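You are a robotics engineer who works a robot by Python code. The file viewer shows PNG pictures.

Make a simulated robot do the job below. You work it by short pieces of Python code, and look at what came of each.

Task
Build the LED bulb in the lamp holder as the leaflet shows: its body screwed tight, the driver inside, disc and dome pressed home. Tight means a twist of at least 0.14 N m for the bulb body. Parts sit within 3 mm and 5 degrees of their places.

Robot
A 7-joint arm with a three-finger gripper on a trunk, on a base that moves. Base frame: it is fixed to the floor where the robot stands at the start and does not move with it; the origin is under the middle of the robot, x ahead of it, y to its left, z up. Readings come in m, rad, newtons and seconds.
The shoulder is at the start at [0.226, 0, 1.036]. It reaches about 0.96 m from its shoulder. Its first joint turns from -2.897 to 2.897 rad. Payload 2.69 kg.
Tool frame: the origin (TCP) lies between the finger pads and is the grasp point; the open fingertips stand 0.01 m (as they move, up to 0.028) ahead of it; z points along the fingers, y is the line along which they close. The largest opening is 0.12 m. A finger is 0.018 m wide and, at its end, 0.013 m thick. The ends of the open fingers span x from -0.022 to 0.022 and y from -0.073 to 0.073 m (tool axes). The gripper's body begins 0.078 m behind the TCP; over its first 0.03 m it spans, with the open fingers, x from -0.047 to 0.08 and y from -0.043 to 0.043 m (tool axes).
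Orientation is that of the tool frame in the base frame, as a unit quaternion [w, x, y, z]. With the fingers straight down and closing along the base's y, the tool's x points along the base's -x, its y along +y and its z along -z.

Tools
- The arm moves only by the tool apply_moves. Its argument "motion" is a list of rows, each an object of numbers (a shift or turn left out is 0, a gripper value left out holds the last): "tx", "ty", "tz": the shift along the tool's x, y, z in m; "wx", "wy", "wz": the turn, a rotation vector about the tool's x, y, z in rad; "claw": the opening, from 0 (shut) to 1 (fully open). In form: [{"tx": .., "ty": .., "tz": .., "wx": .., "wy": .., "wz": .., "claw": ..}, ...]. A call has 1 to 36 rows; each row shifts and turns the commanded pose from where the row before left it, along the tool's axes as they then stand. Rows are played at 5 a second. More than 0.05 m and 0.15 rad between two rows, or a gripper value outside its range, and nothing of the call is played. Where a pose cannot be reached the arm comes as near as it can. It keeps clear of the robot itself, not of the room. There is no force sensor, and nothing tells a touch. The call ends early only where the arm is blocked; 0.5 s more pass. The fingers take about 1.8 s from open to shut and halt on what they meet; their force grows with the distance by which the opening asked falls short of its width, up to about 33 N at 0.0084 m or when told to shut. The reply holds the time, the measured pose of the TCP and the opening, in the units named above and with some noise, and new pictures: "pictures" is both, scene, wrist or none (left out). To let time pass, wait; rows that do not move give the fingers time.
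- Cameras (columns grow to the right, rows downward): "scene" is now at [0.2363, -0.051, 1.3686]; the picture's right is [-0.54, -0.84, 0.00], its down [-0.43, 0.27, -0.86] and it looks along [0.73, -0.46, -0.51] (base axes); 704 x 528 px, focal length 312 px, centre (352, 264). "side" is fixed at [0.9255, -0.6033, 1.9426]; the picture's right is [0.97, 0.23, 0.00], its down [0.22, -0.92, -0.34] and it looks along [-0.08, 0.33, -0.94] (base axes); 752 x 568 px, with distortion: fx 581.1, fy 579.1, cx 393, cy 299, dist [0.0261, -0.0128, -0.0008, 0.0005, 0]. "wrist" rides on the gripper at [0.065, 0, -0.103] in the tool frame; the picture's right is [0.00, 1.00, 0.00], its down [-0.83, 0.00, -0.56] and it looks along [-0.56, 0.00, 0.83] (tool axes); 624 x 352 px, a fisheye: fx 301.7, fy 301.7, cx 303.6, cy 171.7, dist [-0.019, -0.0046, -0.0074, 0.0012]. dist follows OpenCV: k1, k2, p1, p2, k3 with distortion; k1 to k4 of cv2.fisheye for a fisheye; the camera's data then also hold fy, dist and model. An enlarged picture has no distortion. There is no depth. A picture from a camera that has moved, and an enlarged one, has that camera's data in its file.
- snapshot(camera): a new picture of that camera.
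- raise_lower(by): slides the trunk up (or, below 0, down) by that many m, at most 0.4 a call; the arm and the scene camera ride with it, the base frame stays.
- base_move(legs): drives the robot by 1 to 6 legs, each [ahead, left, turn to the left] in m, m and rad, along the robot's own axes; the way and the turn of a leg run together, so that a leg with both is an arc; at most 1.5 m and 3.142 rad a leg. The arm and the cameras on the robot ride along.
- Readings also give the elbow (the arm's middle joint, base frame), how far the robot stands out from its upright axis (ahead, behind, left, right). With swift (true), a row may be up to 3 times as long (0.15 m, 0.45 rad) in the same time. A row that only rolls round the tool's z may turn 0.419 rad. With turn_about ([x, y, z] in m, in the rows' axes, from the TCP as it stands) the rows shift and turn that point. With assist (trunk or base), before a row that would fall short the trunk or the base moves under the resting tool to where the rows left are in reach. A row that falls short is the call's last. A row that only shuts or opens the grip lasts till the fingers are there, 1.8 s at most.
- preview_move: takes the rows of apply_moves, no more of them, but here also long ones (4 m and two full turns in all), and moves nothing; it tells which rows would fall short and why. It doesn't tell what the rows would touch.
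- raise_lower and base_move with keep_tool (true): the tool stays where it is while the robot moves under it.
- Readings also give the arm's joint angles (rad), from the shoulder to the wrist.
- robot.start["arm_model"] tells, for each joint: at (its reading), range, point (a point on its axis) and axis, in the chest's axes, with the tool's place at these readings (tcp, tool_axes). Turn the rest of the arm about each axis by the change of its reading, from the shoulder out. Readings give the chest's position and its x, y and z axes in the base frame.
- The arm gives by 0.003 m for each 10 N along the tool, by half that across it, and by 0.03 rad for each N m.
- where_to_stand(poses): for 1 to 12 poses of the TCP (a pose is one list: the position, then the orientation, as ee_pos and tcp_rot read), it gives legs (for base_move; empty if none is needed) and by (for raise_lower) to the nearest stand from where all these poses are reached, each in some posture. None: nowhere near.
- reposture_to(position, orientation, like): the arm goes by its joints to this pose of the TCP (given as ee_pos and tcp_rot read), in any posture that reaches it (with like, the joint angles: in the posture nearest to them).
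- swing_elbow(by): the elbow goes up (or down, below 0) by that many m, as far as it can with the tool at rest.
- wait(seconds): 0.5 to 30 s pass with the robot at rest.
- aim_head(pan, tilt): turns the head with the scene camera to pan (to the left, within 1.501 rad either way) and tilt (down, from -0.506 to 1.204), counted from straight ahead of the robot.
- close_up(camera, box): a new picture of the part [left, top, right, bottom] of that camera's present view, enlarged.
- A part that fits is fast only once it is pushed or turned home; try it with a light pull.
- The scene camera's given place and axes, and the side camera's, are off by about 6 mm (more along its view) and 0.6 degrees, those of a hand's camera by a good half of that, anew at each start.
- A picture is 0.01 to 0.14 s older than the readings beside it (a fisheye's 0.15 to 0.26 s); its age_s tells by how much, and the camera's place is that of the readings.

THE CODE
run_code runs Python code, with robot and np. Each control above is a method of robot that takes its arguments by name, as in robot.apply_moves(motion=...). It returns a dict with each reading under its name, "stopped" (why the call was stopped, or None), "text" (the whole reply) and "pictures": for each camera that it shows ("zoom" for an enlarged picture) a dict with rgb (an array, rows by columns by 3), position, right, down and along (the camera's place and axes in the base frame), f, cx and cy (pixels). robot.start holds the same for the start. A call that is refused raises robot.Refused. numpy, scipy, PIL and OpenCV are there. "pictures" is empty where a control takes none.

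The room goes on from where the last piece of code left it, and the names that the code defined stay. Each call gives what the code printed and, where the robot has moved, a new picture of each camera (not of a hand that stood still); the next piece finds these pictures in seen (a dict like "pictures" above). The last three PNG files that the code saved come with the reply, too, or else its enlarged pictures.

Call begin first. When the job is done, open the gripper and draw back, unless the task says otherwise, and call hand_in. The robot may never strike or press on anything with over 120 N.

Request:
begin()

```text
The code runs in /workdir/runs/start0.
time_s: 0.0
ee_pos: [0.6297, 0.1522, 1.0248]
tcp_rot: [0.0, 0.0, 1.0, 0.001]
finger_gap: 0.1199
joint angles: [-1.306, 1.759, 1.108, 1.864, 1.236, 1.944, 2.475]
elbow: [0.3449, 0.3297, 1.1199]
trunk travel left (down, up): [-0.613, 0.0]
robot x, y, heading: [0.0029, -0.0011, -0.001]
stands out: [0.68, 0.306, 0.398, 0.306]
chest position: [0.1262, 0.0002, 1.0366]
chest axes: [[1.0, 0.0, 0.0], [0.0, 1.0, 0.0], [0.0, 0.0, 1.0]]
head pan, tilt: [-0.565, 0.538]
at 0 s; pictures: scene, wrist, side
```

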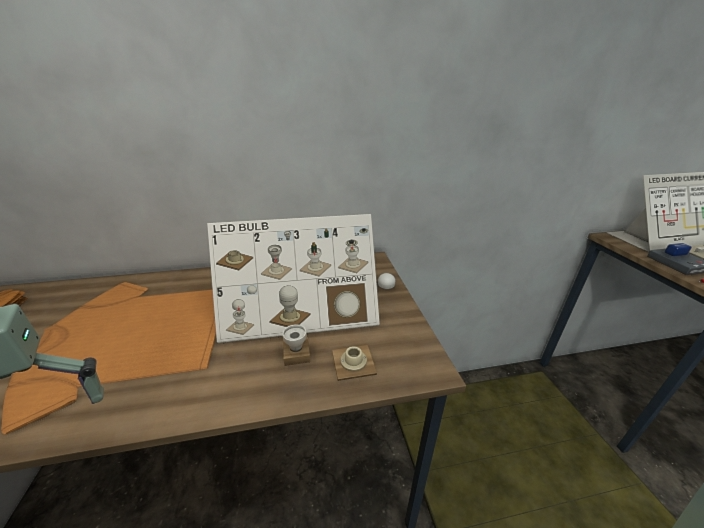

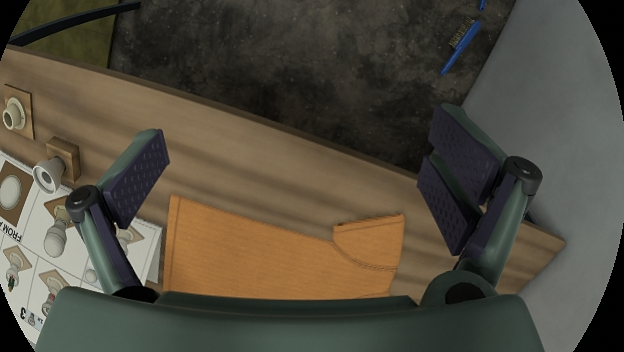

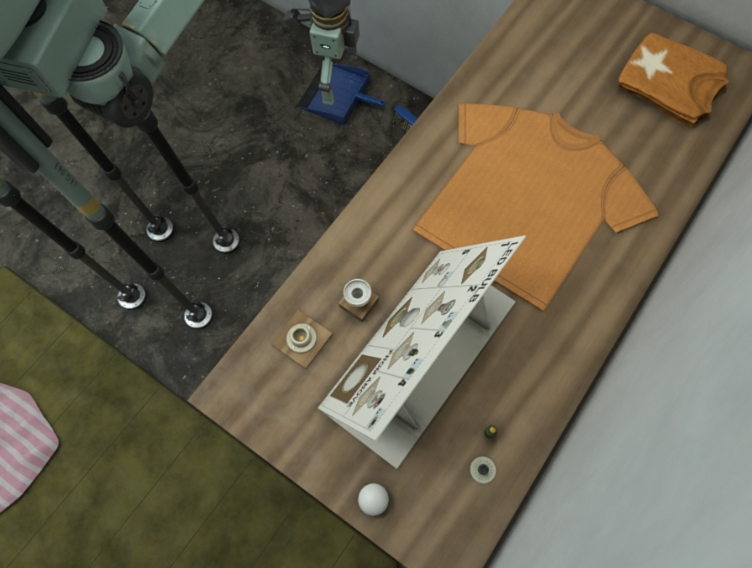

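```python
from PIL import Image
import json
print({k:(v if k not in('pictures',) else None) for k,v in robot.start.items()})
def save(p,name):
    Image.fromarray(p['rgb']).save(name)
r=robot.close_up(camera='scene',box=[200,205,390,350]); save(r['pictures']['zoom'],'a.png')
print(r['text'])
r=robot.close_up(camera='scene',box=[265,315,385,390]); save(r['pictures']['zoom'],'b.png')
r=robot.close_up(camera='side',box=[340,400,520,530]); save(r['pictures']['zoom'],'c.png')
print({k:v for k,v in r['pictures']['zoom'].items() if k!='rgb'})
```

```text
{'stopped': None, 'text': 'time_s: 0.0\nee_pos: [0.6297, 0.1522, 1.0248]\ntcp_rot: [0.0, 0.0, 1.0, 0.001]\nfinger_gap: 0.1199\njoint angles: [-1.306, 1.759, 1.108, 1.864, 1.236, 1.944, 2.475]\nelbow: [0.3449, 0.3297, 1.1199]\ntrunk travel left (down, up): [-0.613, 0.0]\nrobot x, y, heading: [0.0029, -0.0011, -0.001]\nstands out: [0.68, 0.306, 0.398, 0.306]\nchest position: [0.1262, 0.0002, 1.0366]\nchest axes: [[1.0, 0.0, 0.0], [0.0, 1.0, 0.0], [0.0, 0.0, 1.0]]\nhead pan, tilt: [-0.565, 0.538]', 'time_s': 0.0, 'ee_pos': [0.6297, 0.1522, 1.0248], 'tcp_rot': [0.0, 0.0, 1.0, 0.001], 'finger_gap': 0.1199, 'joint angles': [-1.306, 1.759, 1.108, 1.864, 1.236, 1.944, 2.475], 'elbow': [0.3449, 0.3297, 1.1199], 'trunk travel left (down, up)': [-0.613, 0.0], 'robot x, y, heading': [0.0029, -0.0011, -0.001], 'stands out': [0.68, 0.306, 0.398, 0.306], 'chest position': [0.1262, 0.0002, 1.0366], 'chest axes': [[1.0, 0.0, 0.0], [0.0, 1.0, 0.0], [0.0, 0.0, 1.0]], 'head pan, tilt': [-0.565, 0.538], 'pictures': None, 'arm_model': {'at': [-1.30551, 1.75929, 1.10863, 1.86384, 1.23587, 1.94447, 2.4747], 'range': [[-2.86234, 2.86234], [-1.15192, 2.16421], [-2.56563, 2.56563], [0.03491, 2.56563], [-2.86234, 2.86234], [-2.00713, 2.00713], [-3.00197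, 3.00197]], 'point': [[0.1, 0.0, 0.1], [0.1, 0.0, 0.0], [0.1278, 0.1024, 0.0202], [0.2224, 0.3301, 0.0829], [0.324, 0.2926, 0.1358], [0.5031, 0.1517, 0.2252], [0.5031, 0.1517, 0.1552]], 'axis': [[0.0, 0.0, -1.0], [0.965, -0.2621, 0.0], [0.2575, 0.9479, 0.1874], [0.4743, 0.045, -0.8792], [0.7316, -0.5757, 0.3652], [0.6184, 0.7859, 0.0], [0.0001, 0.0, -1.0]], 'slides': [False, False, False, False, False, False, False], 'tcp': [0.5031, 0.1517, -0.0102], 'tool_axes': [[-1.0, -0.0001, -0.0001], [-0.0001, 1.0, 0.0], [0.0001, 0.0, -1.0]]}}
3.64 times; it has an f, cx and cy of its own
{'position': array([ 0.9255, -0.6033,  1.9426]), 'right': array([0.972, 0.235, 0.   ]), 'down': array([ 0.2214, -0.9156, -0.3356]), 'along': array([-0.0789,  0.3262, -0.942 ]), 'f': 2432.0, 'cx': 221.7, 'cy': -411.9, 'age_s': 0.046}
at 0 s; pictures: a.png, b.png, c.png
```

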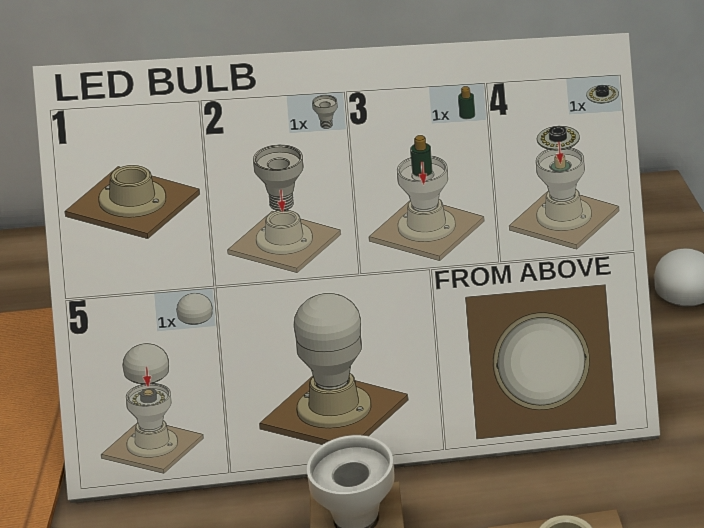

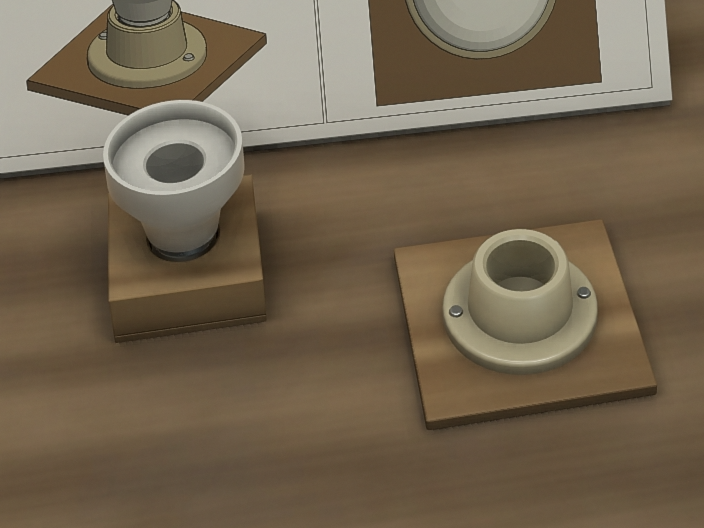

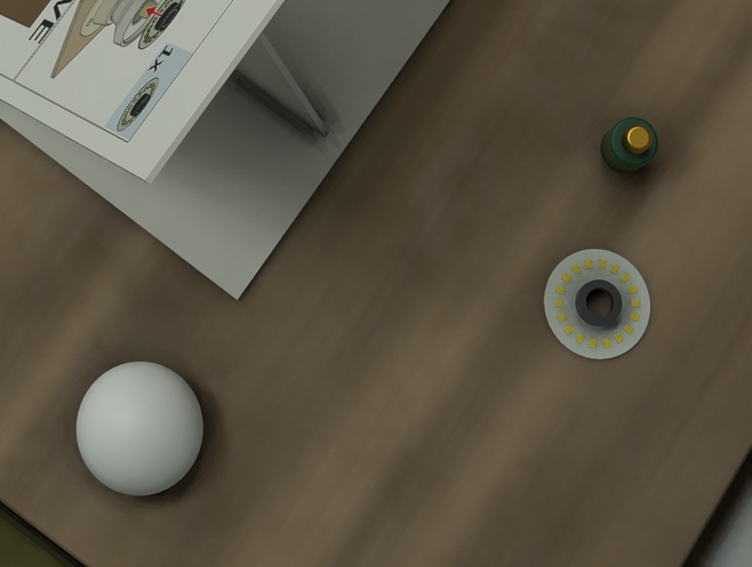

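```python
r=robot.close_up(camera='scene',box=[250,225,340,292]); save(r['pictures']['zoom'],'a.png')
r=robot.close_up(camera='scene',box=[295,220,385,287]); save(r['pictures']['zoom'],'b.png')
r=robot.close_up(camera='scene',box=[215,275,315,345]); save(r['pictures']['zoom'],'c.png')
```

```text
at 0 s; pictures: a.png, b.png, c.png
```

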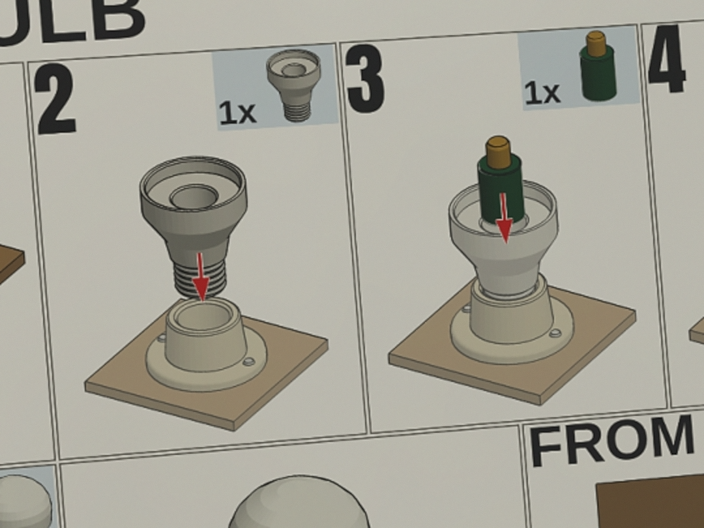

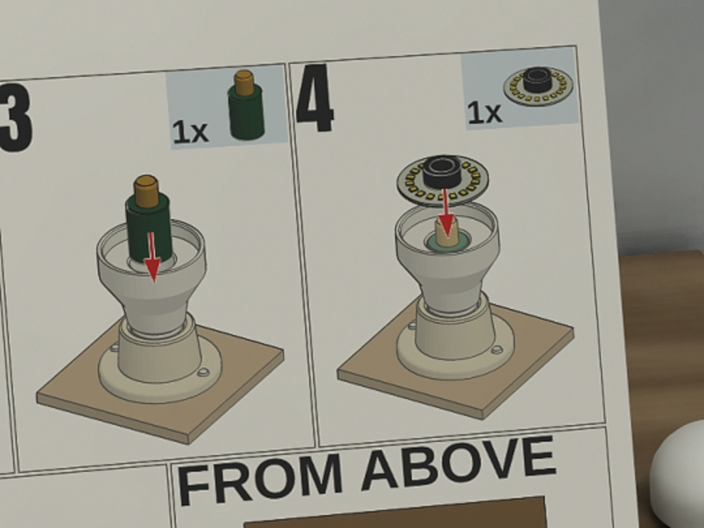

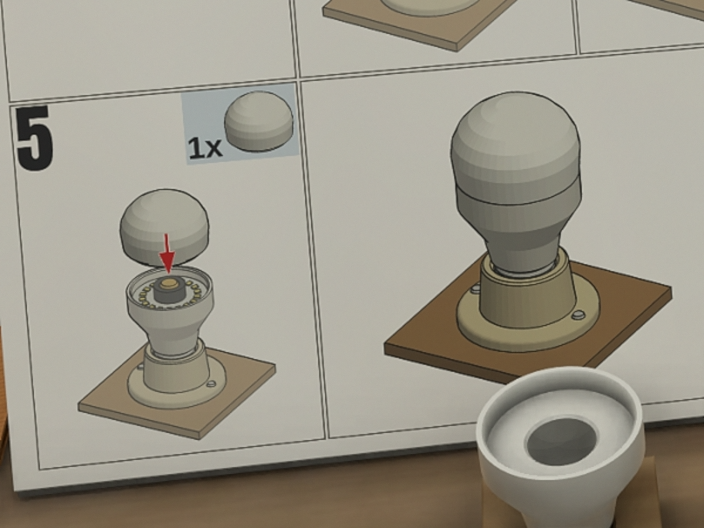

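```python
r=robot.close_up(camera='side',box=[265,265,395,375]); save(r['pictures']['zoom'],'a.png'); Z1=r['pictures']['zoom']
print({k:v for k,v in Z1.items() if k!='rgb'},Z1['rgb'].shape)
r=robot.close_up(camera='side',box=[430,410,550,500]); save(r['pictures']['zoom'],'b.png'); Z2=r['pictures']['zoom']
print({k:v for k,v in Z2.items() if k!='rgb'},Z2['rgb'].shape)
for k,p in robot.start['pictures'].items(): print(k,{a:v for a,v in p.items() if a!='rgb'})
```

```text
{'position': array([ 0.9255, -0.6033,  1.9426]), 'right': array([0.972, 0.235, 0.   ]), 'down': array([ 0.2214, -0.9156, -0.3356]), 'along': array([-0.0789,  0.3262, -0.942 ]), 'f': 2987.0, 'cx': 699.3, 'cy': 175.3, 'age_s': 0.046} (567, 752, 3)
{'position': array([ 0.9255, -0.6033,  1.9426]), 'right': array([0.972, 0.235, 0.   ]), 'down': array([ 0.2214, -0.9156, -0.3356]), 'along': array([-0.0789,  0.3262, -0.942 ]), 'f': 3652.2, 'cx': -232.0, 'cy': -698.0, 'age_s': 0.046} (567, 752, 3)
scene {'position': array([ 0.2363, -0.051 ,  1.3686]), 'right': array([-0.5358, -0.8443,  0.    ]), 'down': array([-0.4319,  0.2741, -0.8593]), 'along': array([ 0.7255, -0.4604, -0.5115]), 'f': 311.8, 'cx': 352.0, 'cy': 264.0, 'age_s': 0.037}
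wrist {'position': array([0.5644, 0.1509, 1.1293]), 'right': array([-6.1e-03,  1.0e+00, -3.0e-04]), 'down': array([0.8316, 0.0053, 0.5554]), 'along': array([ 0.5554,  0.0031, -0.8316]), 'f': 301.7, 'cx': 303.6, 'cy': 171.7, 'fy': 301.7, 'dist': array([-0.019 , -0.0046, -0.0074,  0.0012]), 'model': 'fisheye', 'age_s': 0.179}
side {'position': array([ 0.9255, -0.6033,  1.9426]), 'right': array([0.972, 0.235, 0.   ]), 'down': array([ 0.2214, -0.9156, -0.3356]), 'along': array([-0.0789,  0.3262, -0.942 ]), 'f': 581.1, 'cx': 393.0, 'cy': 299.0, 'fy': 579.1, 'dist': array([ 0.0261, -0.0128, -0.0008,  0.0005,  0.    ]), 'model': 'radial', 'age_s': 0.046}
at 0 s; pictures: a.png, b.png
```

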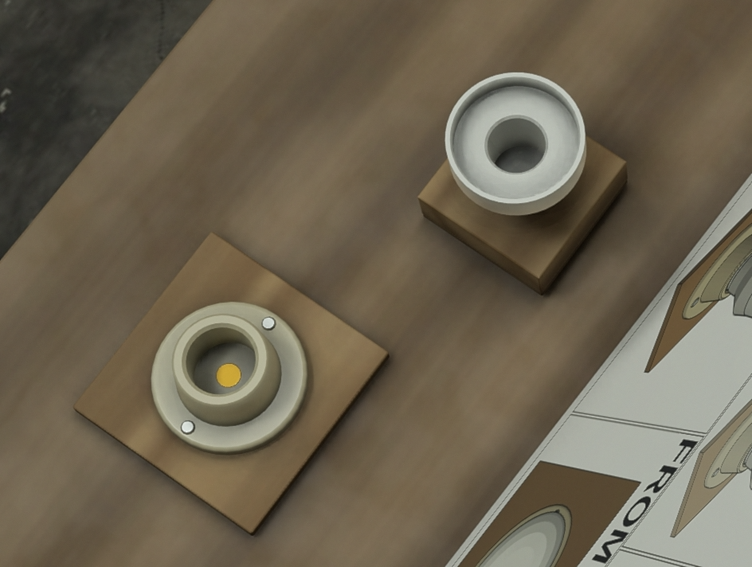

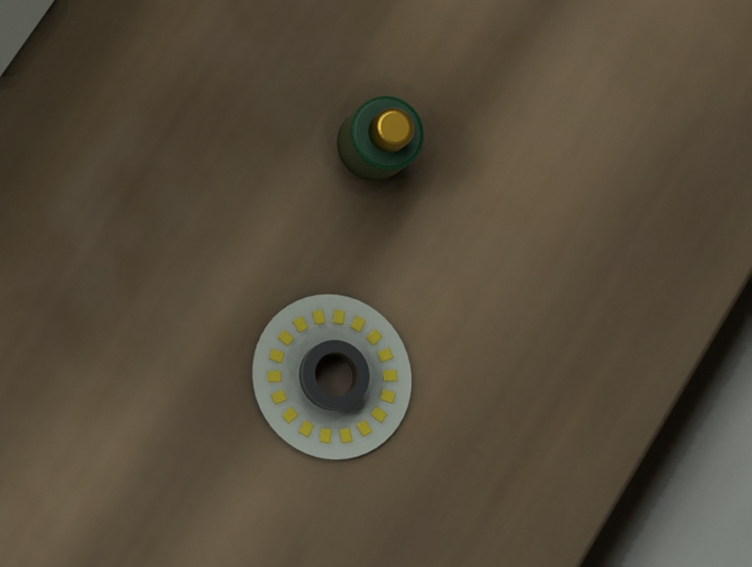

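```python
import cv2
from scipy.spatial.transform import Rotation as Rot
def ray(p,u,v):
    m=p.get('model')
    if m=='fisheye':
        K=np.array([[p['f'],0,p['cx']],[0,p['fy'],p['cy']],[0,0,1.]])
        x,y=cv2.fisheye.undistortPoints(np.array([[[u,v]]],float),K,np.array(p['dist'],float))[0,0]
    elif m=='radial':
        K=np.array([[p['f'],0,p['cx']],[0,p['fy'],p['cy']],[0,0,1.]])
        x,y=cv2.undistortPoints(np.array([[[u,v]]],float),K,np.array(p['dist'],float))[0,0]
    else:
        x=(u-p['cx'])/p['f']; y=(v-p['cy'])/p['f']
    d=x*np.array(p['right'])+y*np.array(p['down'])+np.array(p['along'])
    return np.array(p['position'],float),d/np.linalg.norm(d)
def proj(p,X):
    X=np.atleast_2d(np.array(X,float))-p['position']
    c=np.stack([X@p['right'],X@p['down'],X@p['along']],1)
    m=p.get('model')
    if m=='fisheye':
        K=np.array([[p['f'],0,p['cx']],[0,p['fy'],p['cy']],[0,0,1.]])
        return cv2.fisheye.projectPoints(c[None],np.zeros(3),np.zeros(3),K,np.array(p['dist'],float))[0][0]
    if m=='radial':
        K=np.array([[p['f'],0,p['cx']],[0,p['fy'],p['cy']],[0,0,1.]])
        return cv2.projectPoints(c,np.zeros(3),np.zeros(3),K,np.array(p['dist'],float))[0][:,0]
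    return np.stack([c[:,0]/c[:,2]*p['f']+p['cx'],c[:,1]/c[:,2]*p['f']+p['cy']],1)
def tri(*rs):
    A=np.zeros((3,3));b=np.zeros(3)
    for o,d in rs:
        M=np.eye(3)-np.outer(d,d);A+=M;b+=M@o
    X=np.linalg.solve(A,b)
    return X,[float(np.linalg.norm(np.cross(X-o,d))) for o,d in rs]
def onz(p,u,v,z):
    o,d=ray(p,u,v); return o+d*(z-o[2])/d[2]
np.set_printoptions(precision=4,suppress=True)
S1=robot.close_up(camera='scene',box=[265,315,385,390])['pictures']['zoom']
print('holder top',tri(ray(S1,521,262),ray(Z1,220,360)))
print('body top',tri(ray(S1,174,147),ray(Z1,516,137)))
print('screw L',tri(ray(S1,456,311),ray(Z1,268,323)))
print('screw R',tri(ray(S1,584,292),ray(Z1,187,427)))
print('plate corner',tri(ray(S1,426,421),ray(Z1,212,234)))
print('plate corner',tri(ray(S1,656,386),ray(Z1,76,408)))
print('plate corner',tri(ray(S1,603,220),ray(Z1,253,533)))
print('plate corner',tri(ray(S1,394,248),ray(Z1,388,354)))
sc=robot.start['pictures']['scene']; sd=robot.start['pictures']['side']
print('table corner',tri(ray(sc,466,386),ray(sd,188,401)))
print('dome',tri(ray(sc,386.5,281),ray(sd,373,499)))
for n,(u,v) in dict(driver=(488,432),disc=(483,469),dome=(373,499),leafTL=(526,237),leafTR=(376,438),leafBR=(319,407),backR=(397,467),backL=(515,300),edge1=(484,567),edge2=(751,130),edge3=(400,567),edge4=(515,0)).items():
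    print(n,onz(sd,u,v,0.76))
print('leafTL',tri(ray(sc,208,223),ray(sd,526,237)))
print('leafTR',tri(ray(sc,372,214),ray(sd,376,438)))
print('leafBR',tri(ray(sc,380,325),ray(sd,319,407)))
```

```text
holder top (array([ 0.6692, -0.3325,  0.8233]), [0.0015146581476685732, 0.001514658147668781])
body top (array([ 0.7631, -0.2292,  0.8616]), [0.0012538762126134337, 0.0012538762126132748])
screw L (array([ 0.6785, -0.3079,  0.8016]), [0.0016743706483798532, 0.0016743706483797428])
screw R (array([ 0.6595, -0.3565,  0.8014]), [0.0015500187214741524, 0.0015500187214742864])
plate corner (array([ 0.6444, -0.2746,  0.7938]), [0.002170548048928805, 0.0021705480489289876])
plate corner (array([ 0.6122, -0.3578,  0.7927]), [0.0012784653393936689, 0.001278465339393465])
plate corner (array([ 0.6948, -0.3901,  0.7931]), [0.0010180992155791942, 0.0010180992155792593])
plate corner (array([ 0.7272, -0.3069,  0.7942]), [0.0019025659755344188, 0.0019025659755342083])
table corner (array([ 0.4842, -0.5073,  0.7848]), [0.0006214579242700202, 0.0006214579242701077])
dome (array([ 0.8877, -0.5993,  0.8018]), [0.001620718360872553, 0.0016207183608725401])
driver [ 1.0769 -0.4239  0.76  ]
disc [ 1.0802 -0.4961  0.76  ]
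dome [ 0.8852 -0.6004  0.76  ]
leafTL [1.0814 0.0201 0.76  ]
leafTR [ 0.8628 -0.4879  0.76  ]
leafBR [ 0.7356 -0.4554  0.76  ]
backR [ 0.9163 -0.5321  0.76  ]
backL [ 1.0827 -0.1343  0.76  ]
edge1 [ 1.1136 -0.667   0.76  ]
edge2 [1.5548 0.4232 0.76  ]
edge3 [ 0.9629 -0.7037  0.76  ]
edge4 [0.941  0.6927 0.76  ]
leafTL (array([ 1.0426, -0.1351,  1.0561]), [0.0008151370910348591, 0.0008151370910348258])
leafTR (array([ 0.8769, -0.5186,  1.0546]), [0.0023990896601019224, 0.002399089660102089])
leafBR (array([ 0.7401, -0.46  ,  0.7917]), [0.0008501365730408509, 0.0008501365730407292])
at 0 s; pictures: 010_zoom.png
```

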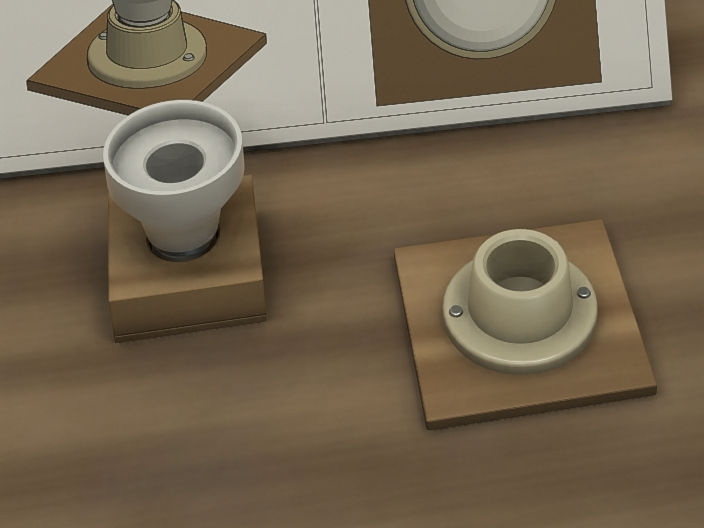

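```python
r=robot.aim_head(pan=-1.1,tilt=0.85); H1=r['pictures']['scene']; save(H1,'a.png')
r=robot.aim_head(pan=-1.5,tilt=0.7); H2=r['pictures']['scene']; save(H2,'b.png')
r=robot.aim_head(pan=0.0,tilt=0.8); H3=r['pictures']['scene']; save(H3,'c.png')
print(r['text'])
```

```text
time_s: 4.6
ee_pos: [0.6297, 0.1522, 1.0249]
tcp_rot: [0.0, 0.0, 1.0, 0.001]
finger_gap: 0.1199
joint angles: [-1.306, 1.759, 1.108, 1.864, 1.236, 1.944, 2.475]
elbow: [0.3449, 0.3297, 1.1199]
trunk travel left (down, up): [-0.613, 0.0]
robot x, y, heading: [0.0029, -0.0011, -0.001]
stands out: [0.68, 0.306, 0.398, 0.306]
chest position: [0.1262, 0.0002, 1.0366]
chest axes: [[1.0, 0.0, 0.0], [0.0, 1.0, 0.0], [0.0, 0.0, 1.0]]
head pan, tilt: [0.0, 0.799]
at 5 s; pictures: scene, wrist, side, a.png, b.png, c.png
```

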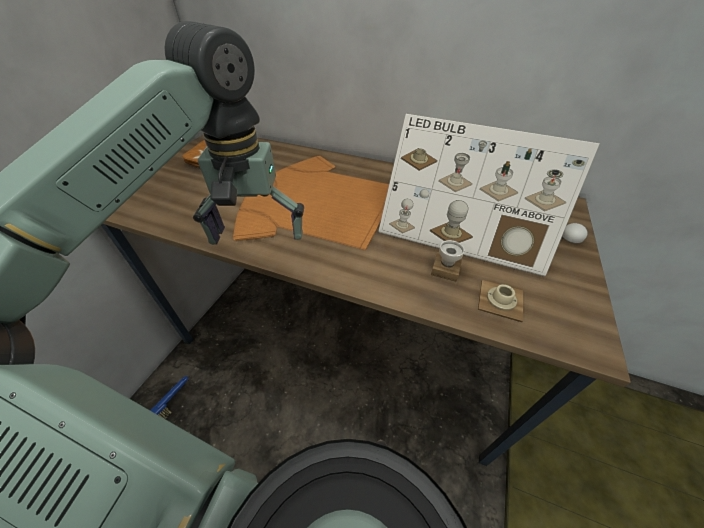

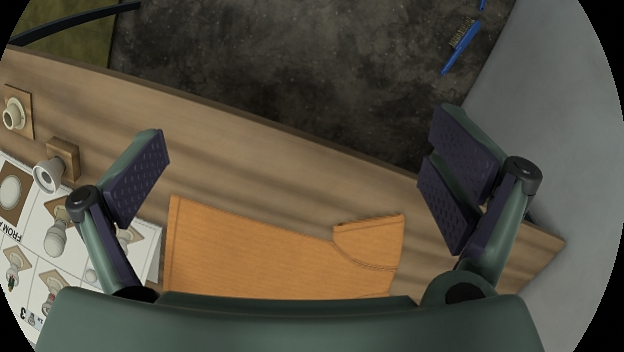

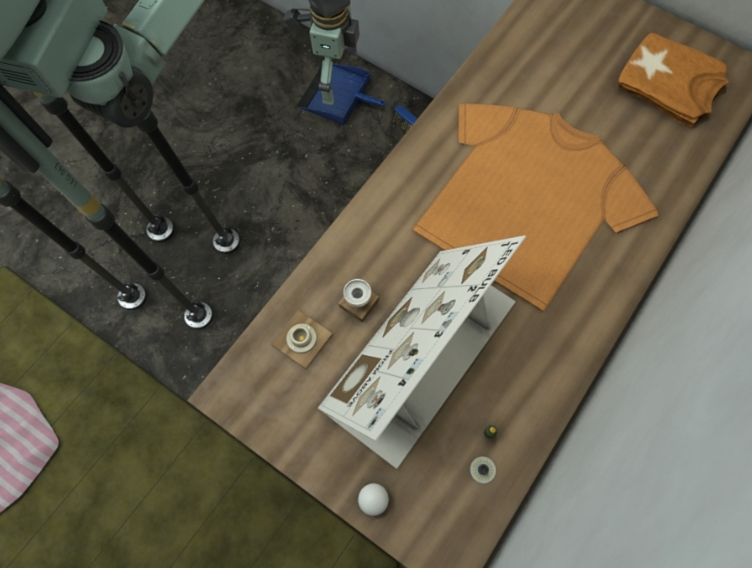

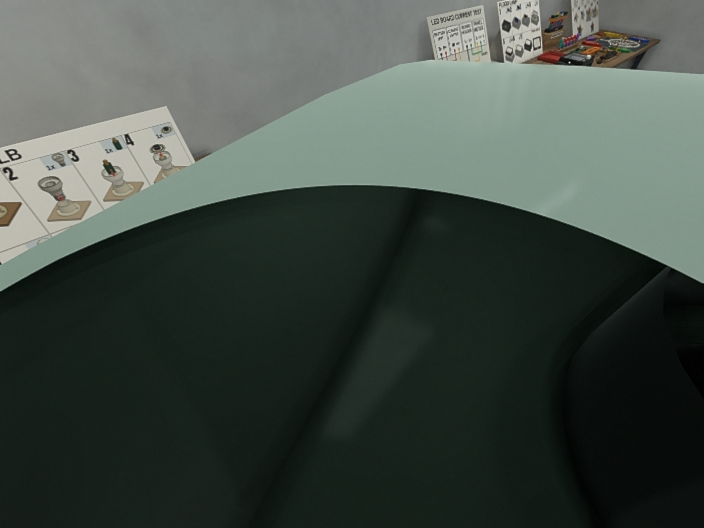

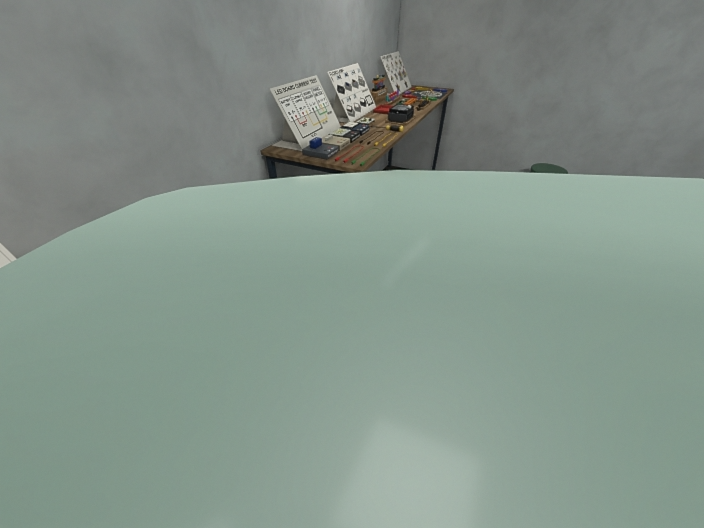

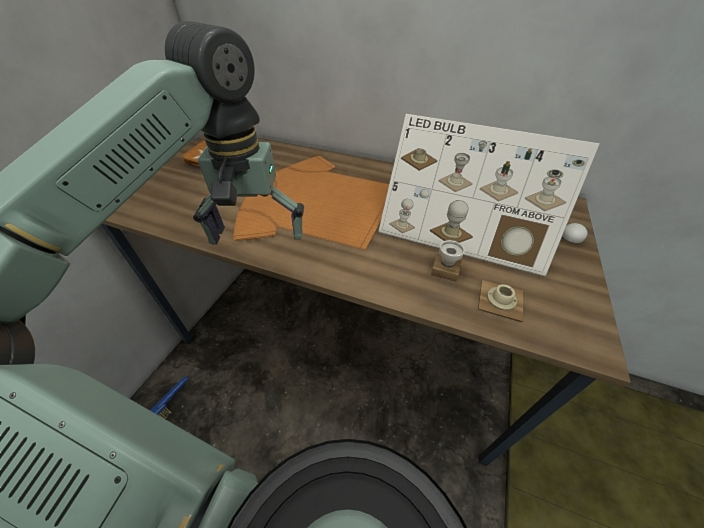

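```python
r=robot.aim_head(pan=-0.75,tilt=0.6); H1=r['pictures']['scene']; save(H1,'a.png')
print('table2 corner', onz(sc,588,235,0.785), 'leg2', onz(sc,543,365,0), onz(sc,622,450,0))
print('carpet', onz(sc,545,373,0), onz(sc,395,405,0),onz(sd,0,268,0),onz(sd,188,398,0))
print('wall',onz(sc,470,372,0),onz(sc,590,350,0))
print('pink',[onz(sd,u,v,0.0) for u,v in [(0,383),(30,392),(58,440),(45,470),(0,513)]])
print('feet',[onz(sd,u,v,0.0) for u,v in [(159,229),(226,241),(131,296),(198,316)]])
print('table',[onz(sd,u,v,0.785) for u,v in [(188,401),(400,567),(484,567),(751,130),(515,0)]])
print('tableleg',onz(H3,485,463,0))
for n,(u,v) in dict(driver=(488,433),disc=(483,469),dome=(373,499),backR=(397,467),backL=(515,300)).items():
    print(n,onz(sd,u,v,0.785))
```

```text
table2 corner [ 0.7233 -1.5722  0.785 ] leg2 [ 0.6823 -1.5911  0.    ] [ 0.2415 -1.4248  0.    ]
carpet [ 0.6457 -1.5465  0.    ] [ 0.9301 -0.7396  0.    ] [-0.6351 -0.1476  0.    ] [ 0.1808 -0.4334  0.    ]
wall [ 0.8674 -1.2096  0.    ] [ 0.5972 -1.9329  0.    ]
pink [array([-0.4455, -0.5316,  0.    ]), array([-0.3356, -0.5365,  0.    ]), array([-0.1791, -0.6602,  0.    ]), array([-0.1792, -0.7565,  0.    ]), array([-0.2586, -0.9076,  0.    ])]
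feet [array([-0.142 ,  0.1336,  0.    ]), array([0.1134, 0.1456, 0.    ]), array([-0.1415, -0.138 ,  0.    ]), array([ 0.1136, -0.153 ,  0.    ])]
table [array([ 0.4838, -0.5077,  0.785 ]), array([ 0.9621, -0.7016,  0.785 ]), array([ 1.1097, -0.6656,  0.785 ]), array([1.5415, 0.4015, 0.785 ]), array([0.9406, 0.6653, 0.785 ])]
tableleg [ 0.5172 -0.4939  0.    ]
driver [ 1.0741 -0.4296  0.785 ]
disc [ 1.0769 -0.4984  0.785 ]
dome [ 0.8861 -0.6005  0.785 ]
backR [ 0.9165 -0.5336  0.785 ]
backL [ 1.0793 -0.1442  0.785 ]
at 6 s; pictures: scene, wrist, side, a.png
```

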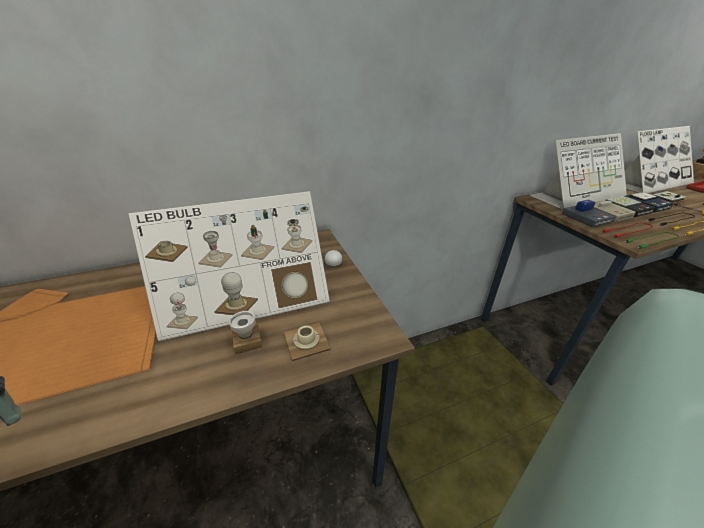

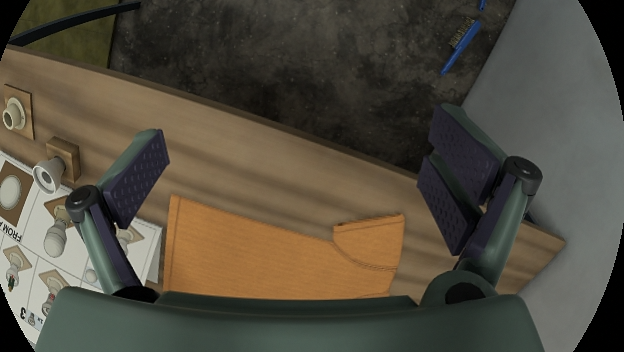

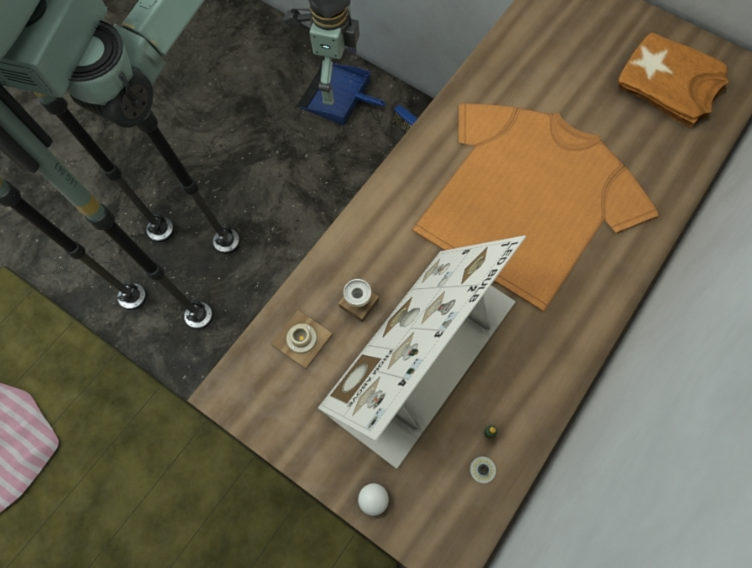

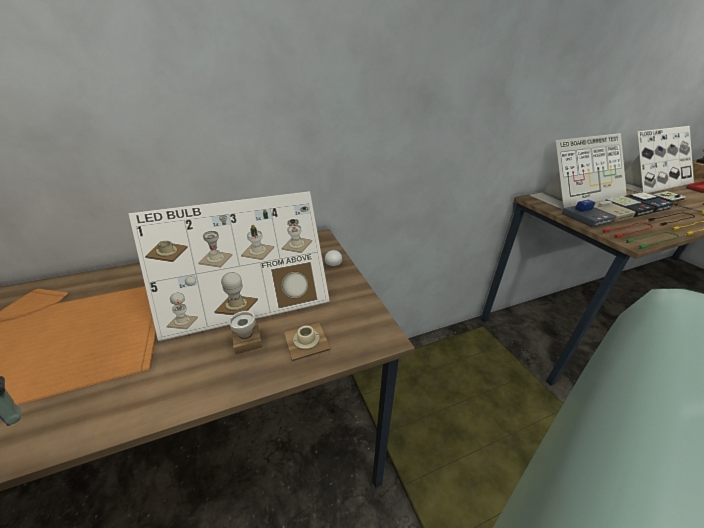

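```python
def q2R(q): return Rot.from_quat([q[1],q[2],q[3],q[0]]).as_matrix()
def R2q(R):
    x,y,z,w=Rot.from_matrix(R).as_quat(); return [float(w),float(x),float(y),float(z)]
R0=np.diag([-1.,1,-1])
def Rd(yaw): return Rot.from_euler('z',yaw).as_matrix()@R0
def yaw_of(R): M=R@R0.T; return np.arctan2(M[1,0],M[0,0])
ST={}
def upd(r):
    ST['p']=np.array(r['ee_pos']);ST['R']=q2R(r['tcp_rot']);ST['gap']=r['finger_gap'];ST['q']=np.array(r['joint angles']);ST['r']=r
    return r
def show(r=None):
    r=r or ST['r']; R=q2R(r['tcp_rot'])
    print('t',r['time_s'],'p',r['ee_pos'],'yaw %.1f'%np.degrees(yaw_of(R)),'zax',R[:,2],'gap',r['finger_gap'],'\n   q',r['joint angles'],'elb',r['elbow'],'stop',r['stopped'])
def mkrows(p0,Ra,p1,Rb,step=0.04,astep=0.12,claw=None,n=None):
    rv=Rot.from_matrix(Ra.T@Rb).as_rotvec(); d=np.array(p1)-p0
    n=n or max(1,int(np.ceil(max(np.linalg.norm(d)/step,np.linalg.norm(rv)/astep))))
    rows=[];R=Ra.copy()
    for i in range(n):
        t=R.T@d/n; w=rv/n
        row=dict(tx=float(t[0]),ty=float(t[1]),tz=float(t[2]),wx=float(w[0]),wy=float(w[1]),wz=float(w[2]))
        if claw is not None: row['claw']=float(claw)
        rows.append(row); R=R@Rot.from_rotvec(w).as_matrix()
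    return rows
def play(rows,**k):
    for i in range(0,len(rows),36):
        r=upd(robot.apply_moves(motion=rows[i:i+36],**k))
        if r['stopped']: print('STOPPED',r['stopped'],r['text']); break
    return r
def goto(p,R=None,step=0.04,astep=0.12,claw=None,**k):
    R=ST['R'] if R is None else R
    return play(mkrows(ST['p'],ST['R'],p,R,step,astep,claw),**k)
def prev(p,R):
    rows=mkrows(ST['p'],ST['R'],p,R,0.08,0.3)
    return robot.preview_move(motion=rows)['text']
upd(robot.wait(seconds=0.5)); show()
TA=np.radians(-22.0)
U=np.array([np.cos(TA),np.sin(TA),0]);V=np.array([-np.sin(TA),np.cos(TA),0]);C0=np.array([0.484,-0.5075,0])
def uv(p): d=np.array([p[0],p[1],0])-C0; return np.array([d@U,d@V])
def UV(u,v,z=0): return C0+u*U+v*V+np.array([0,0,z])
print(prev([0.68,-0.26,0.98],Rd(TA)))
```

```text
t 6.6 p [0.6297, 0.1522, 1.0249] yaw 0.0 zax [ 0.     0.002 -1.   ] gap 0.1199 
   q [-1.306, 1.759, 1.108, 1.864, 1.236, 1.944, 2.475] elb [0.3449, 0.3297, 1.1199] stop None
every row is in reach
at 7 s; pictures: scene, wrist, side
```

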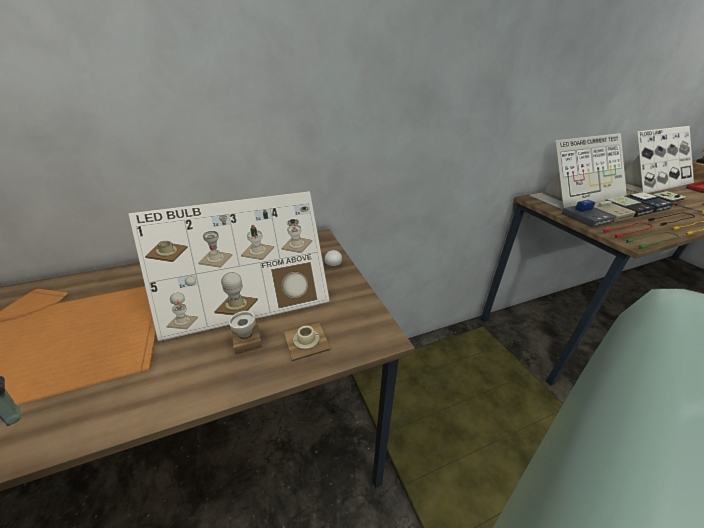

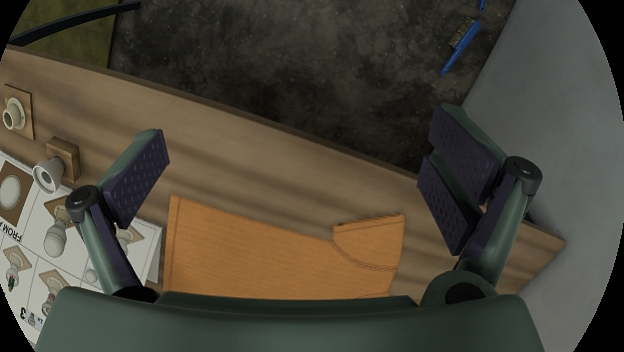

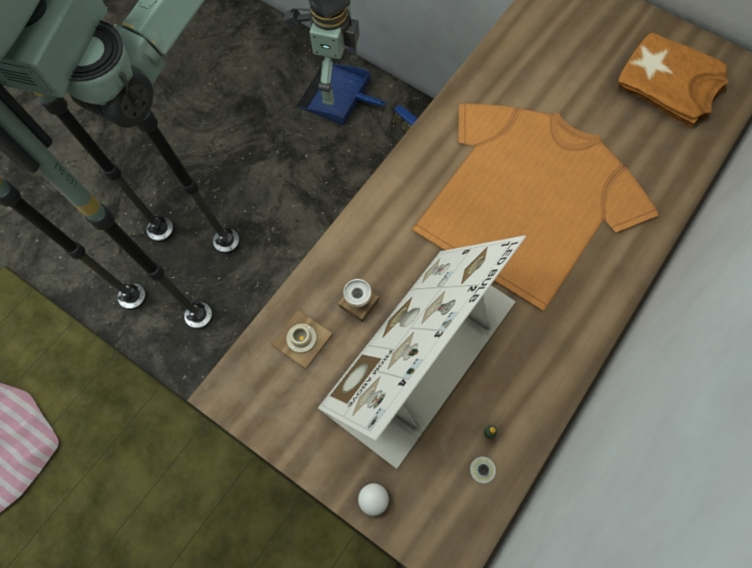

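```python
goto([0.68,-0.26,0.98],Rd(TA)); show()
r=upd(robot.aim_head(pan=-0.45,tilt=0.65))
```

```text
t 9.3 p [0.6788, -0.2618, 0.9797] yaw -21.9 zax [-0.0008  0.0063 -1.    ] gap 0.1199 
   q [-0.321, 1.92, 1.443, 1.593, 1.216, 1.689, 2.21] elb [0.558, 0.0759, 1.1635] stop None
at 10 s; pictures: scene, wrist, side
```

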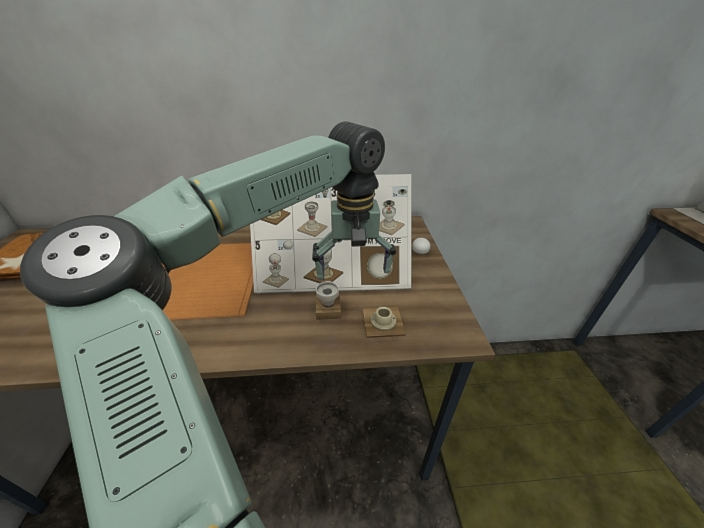

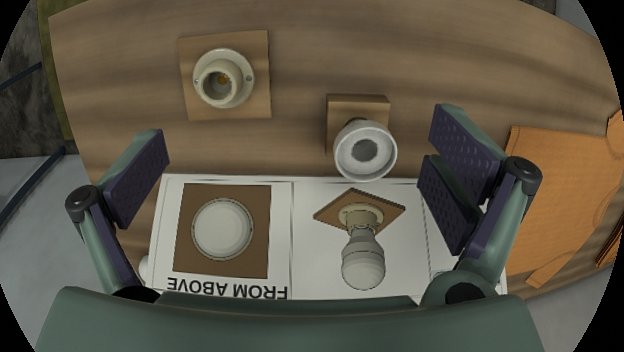

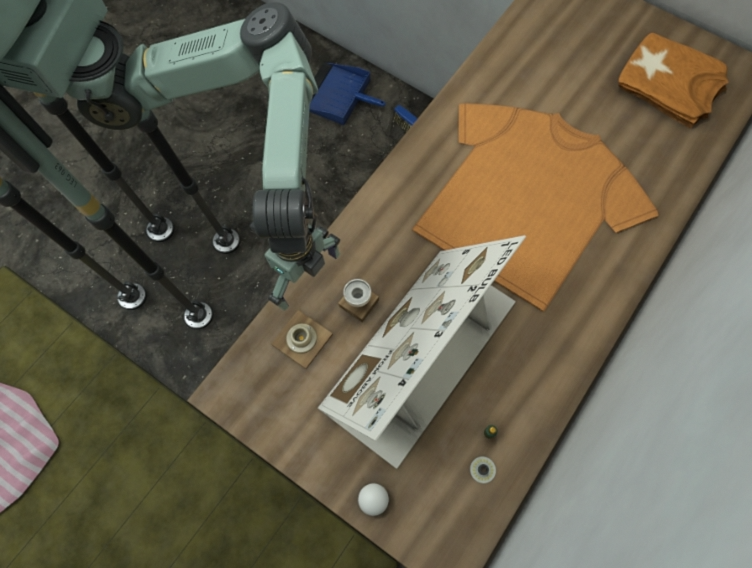

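```python
def zoom(cam,box,name=None):
    r=robot.close_up(camera=cam,box=[int(round(b)) for b in box]); p=r['pictures']['zoom']
    if name: save(p,name)
    return p
a=zoom('wrist',[140,25,300,125],'a.png'); print({k:v for k,v in a.items() if k!='rgb'},a['rgb'].shape)
b=zoom('wrist',[285,90,445,190],'b.png')
c=zoom('scene',[295,190,415,340],'c.png')
```

```text
{'position': array([ 0.6171, -0.2385,  1.0827]), 'right': array([0.367 , 0.9302, 0.0009]), 'down': array([ 0.7734, -0.3056,  0.5554]), 'along': array([ 0.5169, -0.2031, -0.8316]), 'f': 938.6, 'cx': 635.1, 'cy': 669.7, 'age_s': 0.179} (624, 624, 3)
at 10 s; pictures: a.png, b.png, c.png
```

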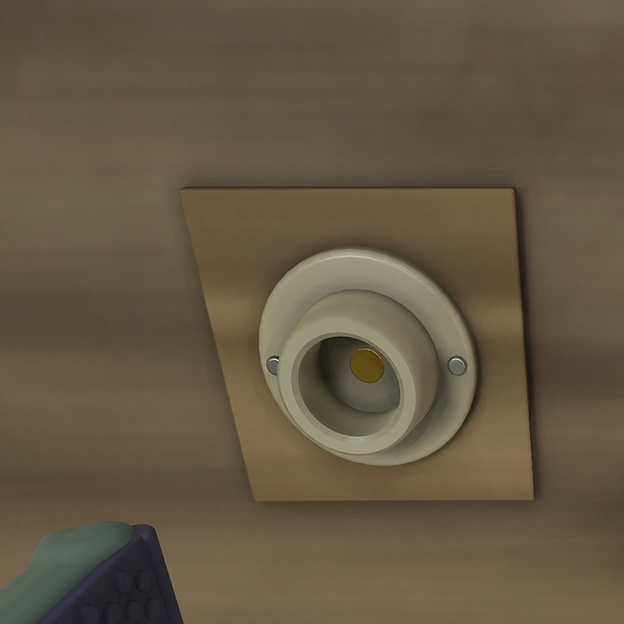

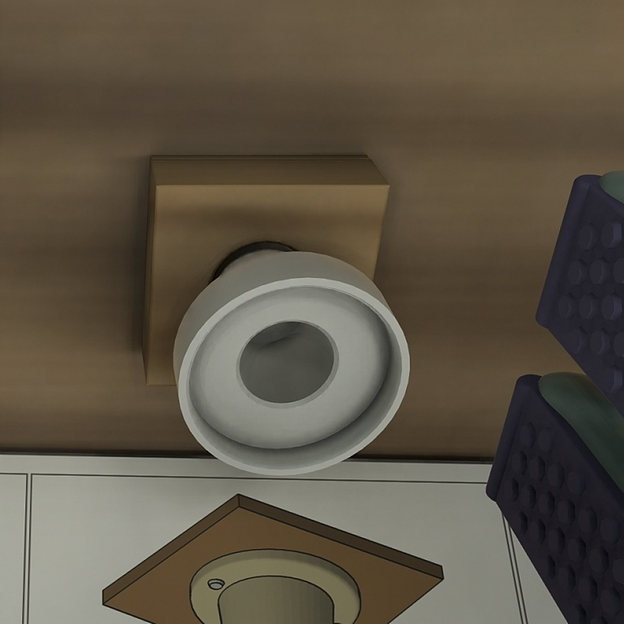

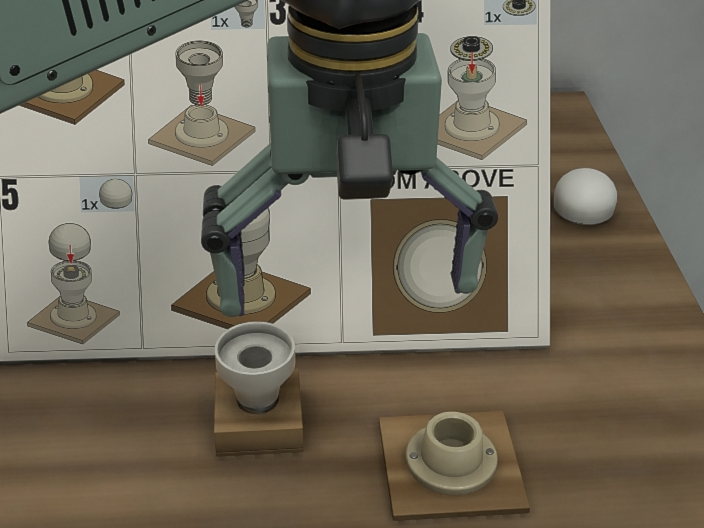

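```python
HOLD=np.array([0.6692,-0.3325,0.8233])
def snap(cam):
    return robot.snapshot(camera=cam)['pictures'][cam]
def wzoom(X,half=50,name=None):
    w=snap('wrist'); u,v=proj(w,X)[0]
    u=np.clip(u,half,624-half); v=np.clip(v,half,352-half)
    z=zoom('wrist',[u-half,v-half,u+half,v+half],name)
    z['tp']=ST['p'].copy(); z['tR']=ST['R'].copy(); z['q']=ST['q'].copy()
    return z
def settle():
    return upd(robot.wait(seconds=0.5))
CAL=[]
def gyaw(p,yaw,**k):
    # go to p while turning to absolute (unwrapped) yaw
    y0=ST.get('yaw',yaw_of(ST['R']))
    y0=y0+((yaw_of(ST['R'])-y0+np.pi)%(2*np.pi)-np.pi)
    n=int(np.ceil(abs(yaw-y0)/2.0)) or 1
    rows=[];pa=ST['p'];Ra=ST['R']
    for i in range(1,n+1):
        pb=ST['p']+(np.array(p)-ST['p'])*i/n; Rb=Rd(y0+(yaw-y0)*i/n)
        rows+=mkrows(pa,Ra,pb,Rb,k.get('step',0.04),k.get('astep',0.13),k.get('claw')); pa,Ra=pb,Rb
    r=play(rows); ST['yaw']=yaw
    return r
for yd,off,z in [(-22,0.0,0.93),(38,0.0,0.93),(98,0.0,0.93),(158,0.0,0.93)]:
    y=np.radians(yd)
    gyaw([HOLD[0],HOLD[1],z],y); settle(); show()
    CAL.append(wzoom([HOLD[0],HOLD[1],0.805],60))
Image.fromarray(np.vstack([np.hstack([c['rgb'] for c in CAL[:2]]),np.hstack([c['rgb'] for c in CAL[2:4]])])).save('a.png')
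for c in CAL: print(c['tR'].T@(c['position']-c['tp']),c['tR'].T@c['along'],c['tR'].T@c['right'])
```

```text
t 12.0 p [0.6677, -0.3329, 0.9319] yaw -21.8 zax [ 0.0008 -0.0063 -1.    ] gap 0.1199 
   q [-0.154, 1.866, 1.539, 1.539, 1.278, 1.604, 2.126] elb [0.5716, 0.018, 1.1429] stop None
t 14.7 p [0.6708, -0.3325, 0.93] yaw 37.7 zax [-0.0038 -0.0013 -1.    ] gap 0.1199 
   q [-0.145, 1.906, 1.588, 1.522, 1.232, 1.571, 1.108] elb [0.5677, 0.013, 1.1558] stop None
t 17.3 p [0.6693, -0.3325, 0.9299] yaw 98.0 zax [-0.0015  0.0013 -1.    ] gap 0.1199 
   q [-0.143, 1.941, 1.625, 1.524, 1.197, 1.539, 0.066] elb [0.5643, 0.0123, 1.1625] stop None
t 20.0 p [0.6681, -0.3329, 0.9309] yaw 157.7 zax [ 0.0031  0.0055 -1.    ] gap 0.1199 
   q [-0.143, 1.93, 1.613, 1.527, 1.215, 1.553, -0.983] elb [0.5662, 0.0118, 1.1599] stop None
[ 0.0665  0.0001 -0.1023] [-0.5565  0.0028  0.8307] [ 0.0044  1.     -0.0003]
[ 0.0652 -0.0008 -0.1015] [-0.5559  0.0043  0.8312] [0.0077 0.9999 0.    ]
[ 0.0657 -0.0001 -0.1044] [-0.5566  0.0023  0.8307] [ 0.004   1.     -0.0003]
[ 0.0649 -0.0006 -0.1022] [-0.5564  0.0023  0.8309] [ 0.0026  1.     -0.001 ]
at 20 s; pictures: scene, wrist, side, a.png
```

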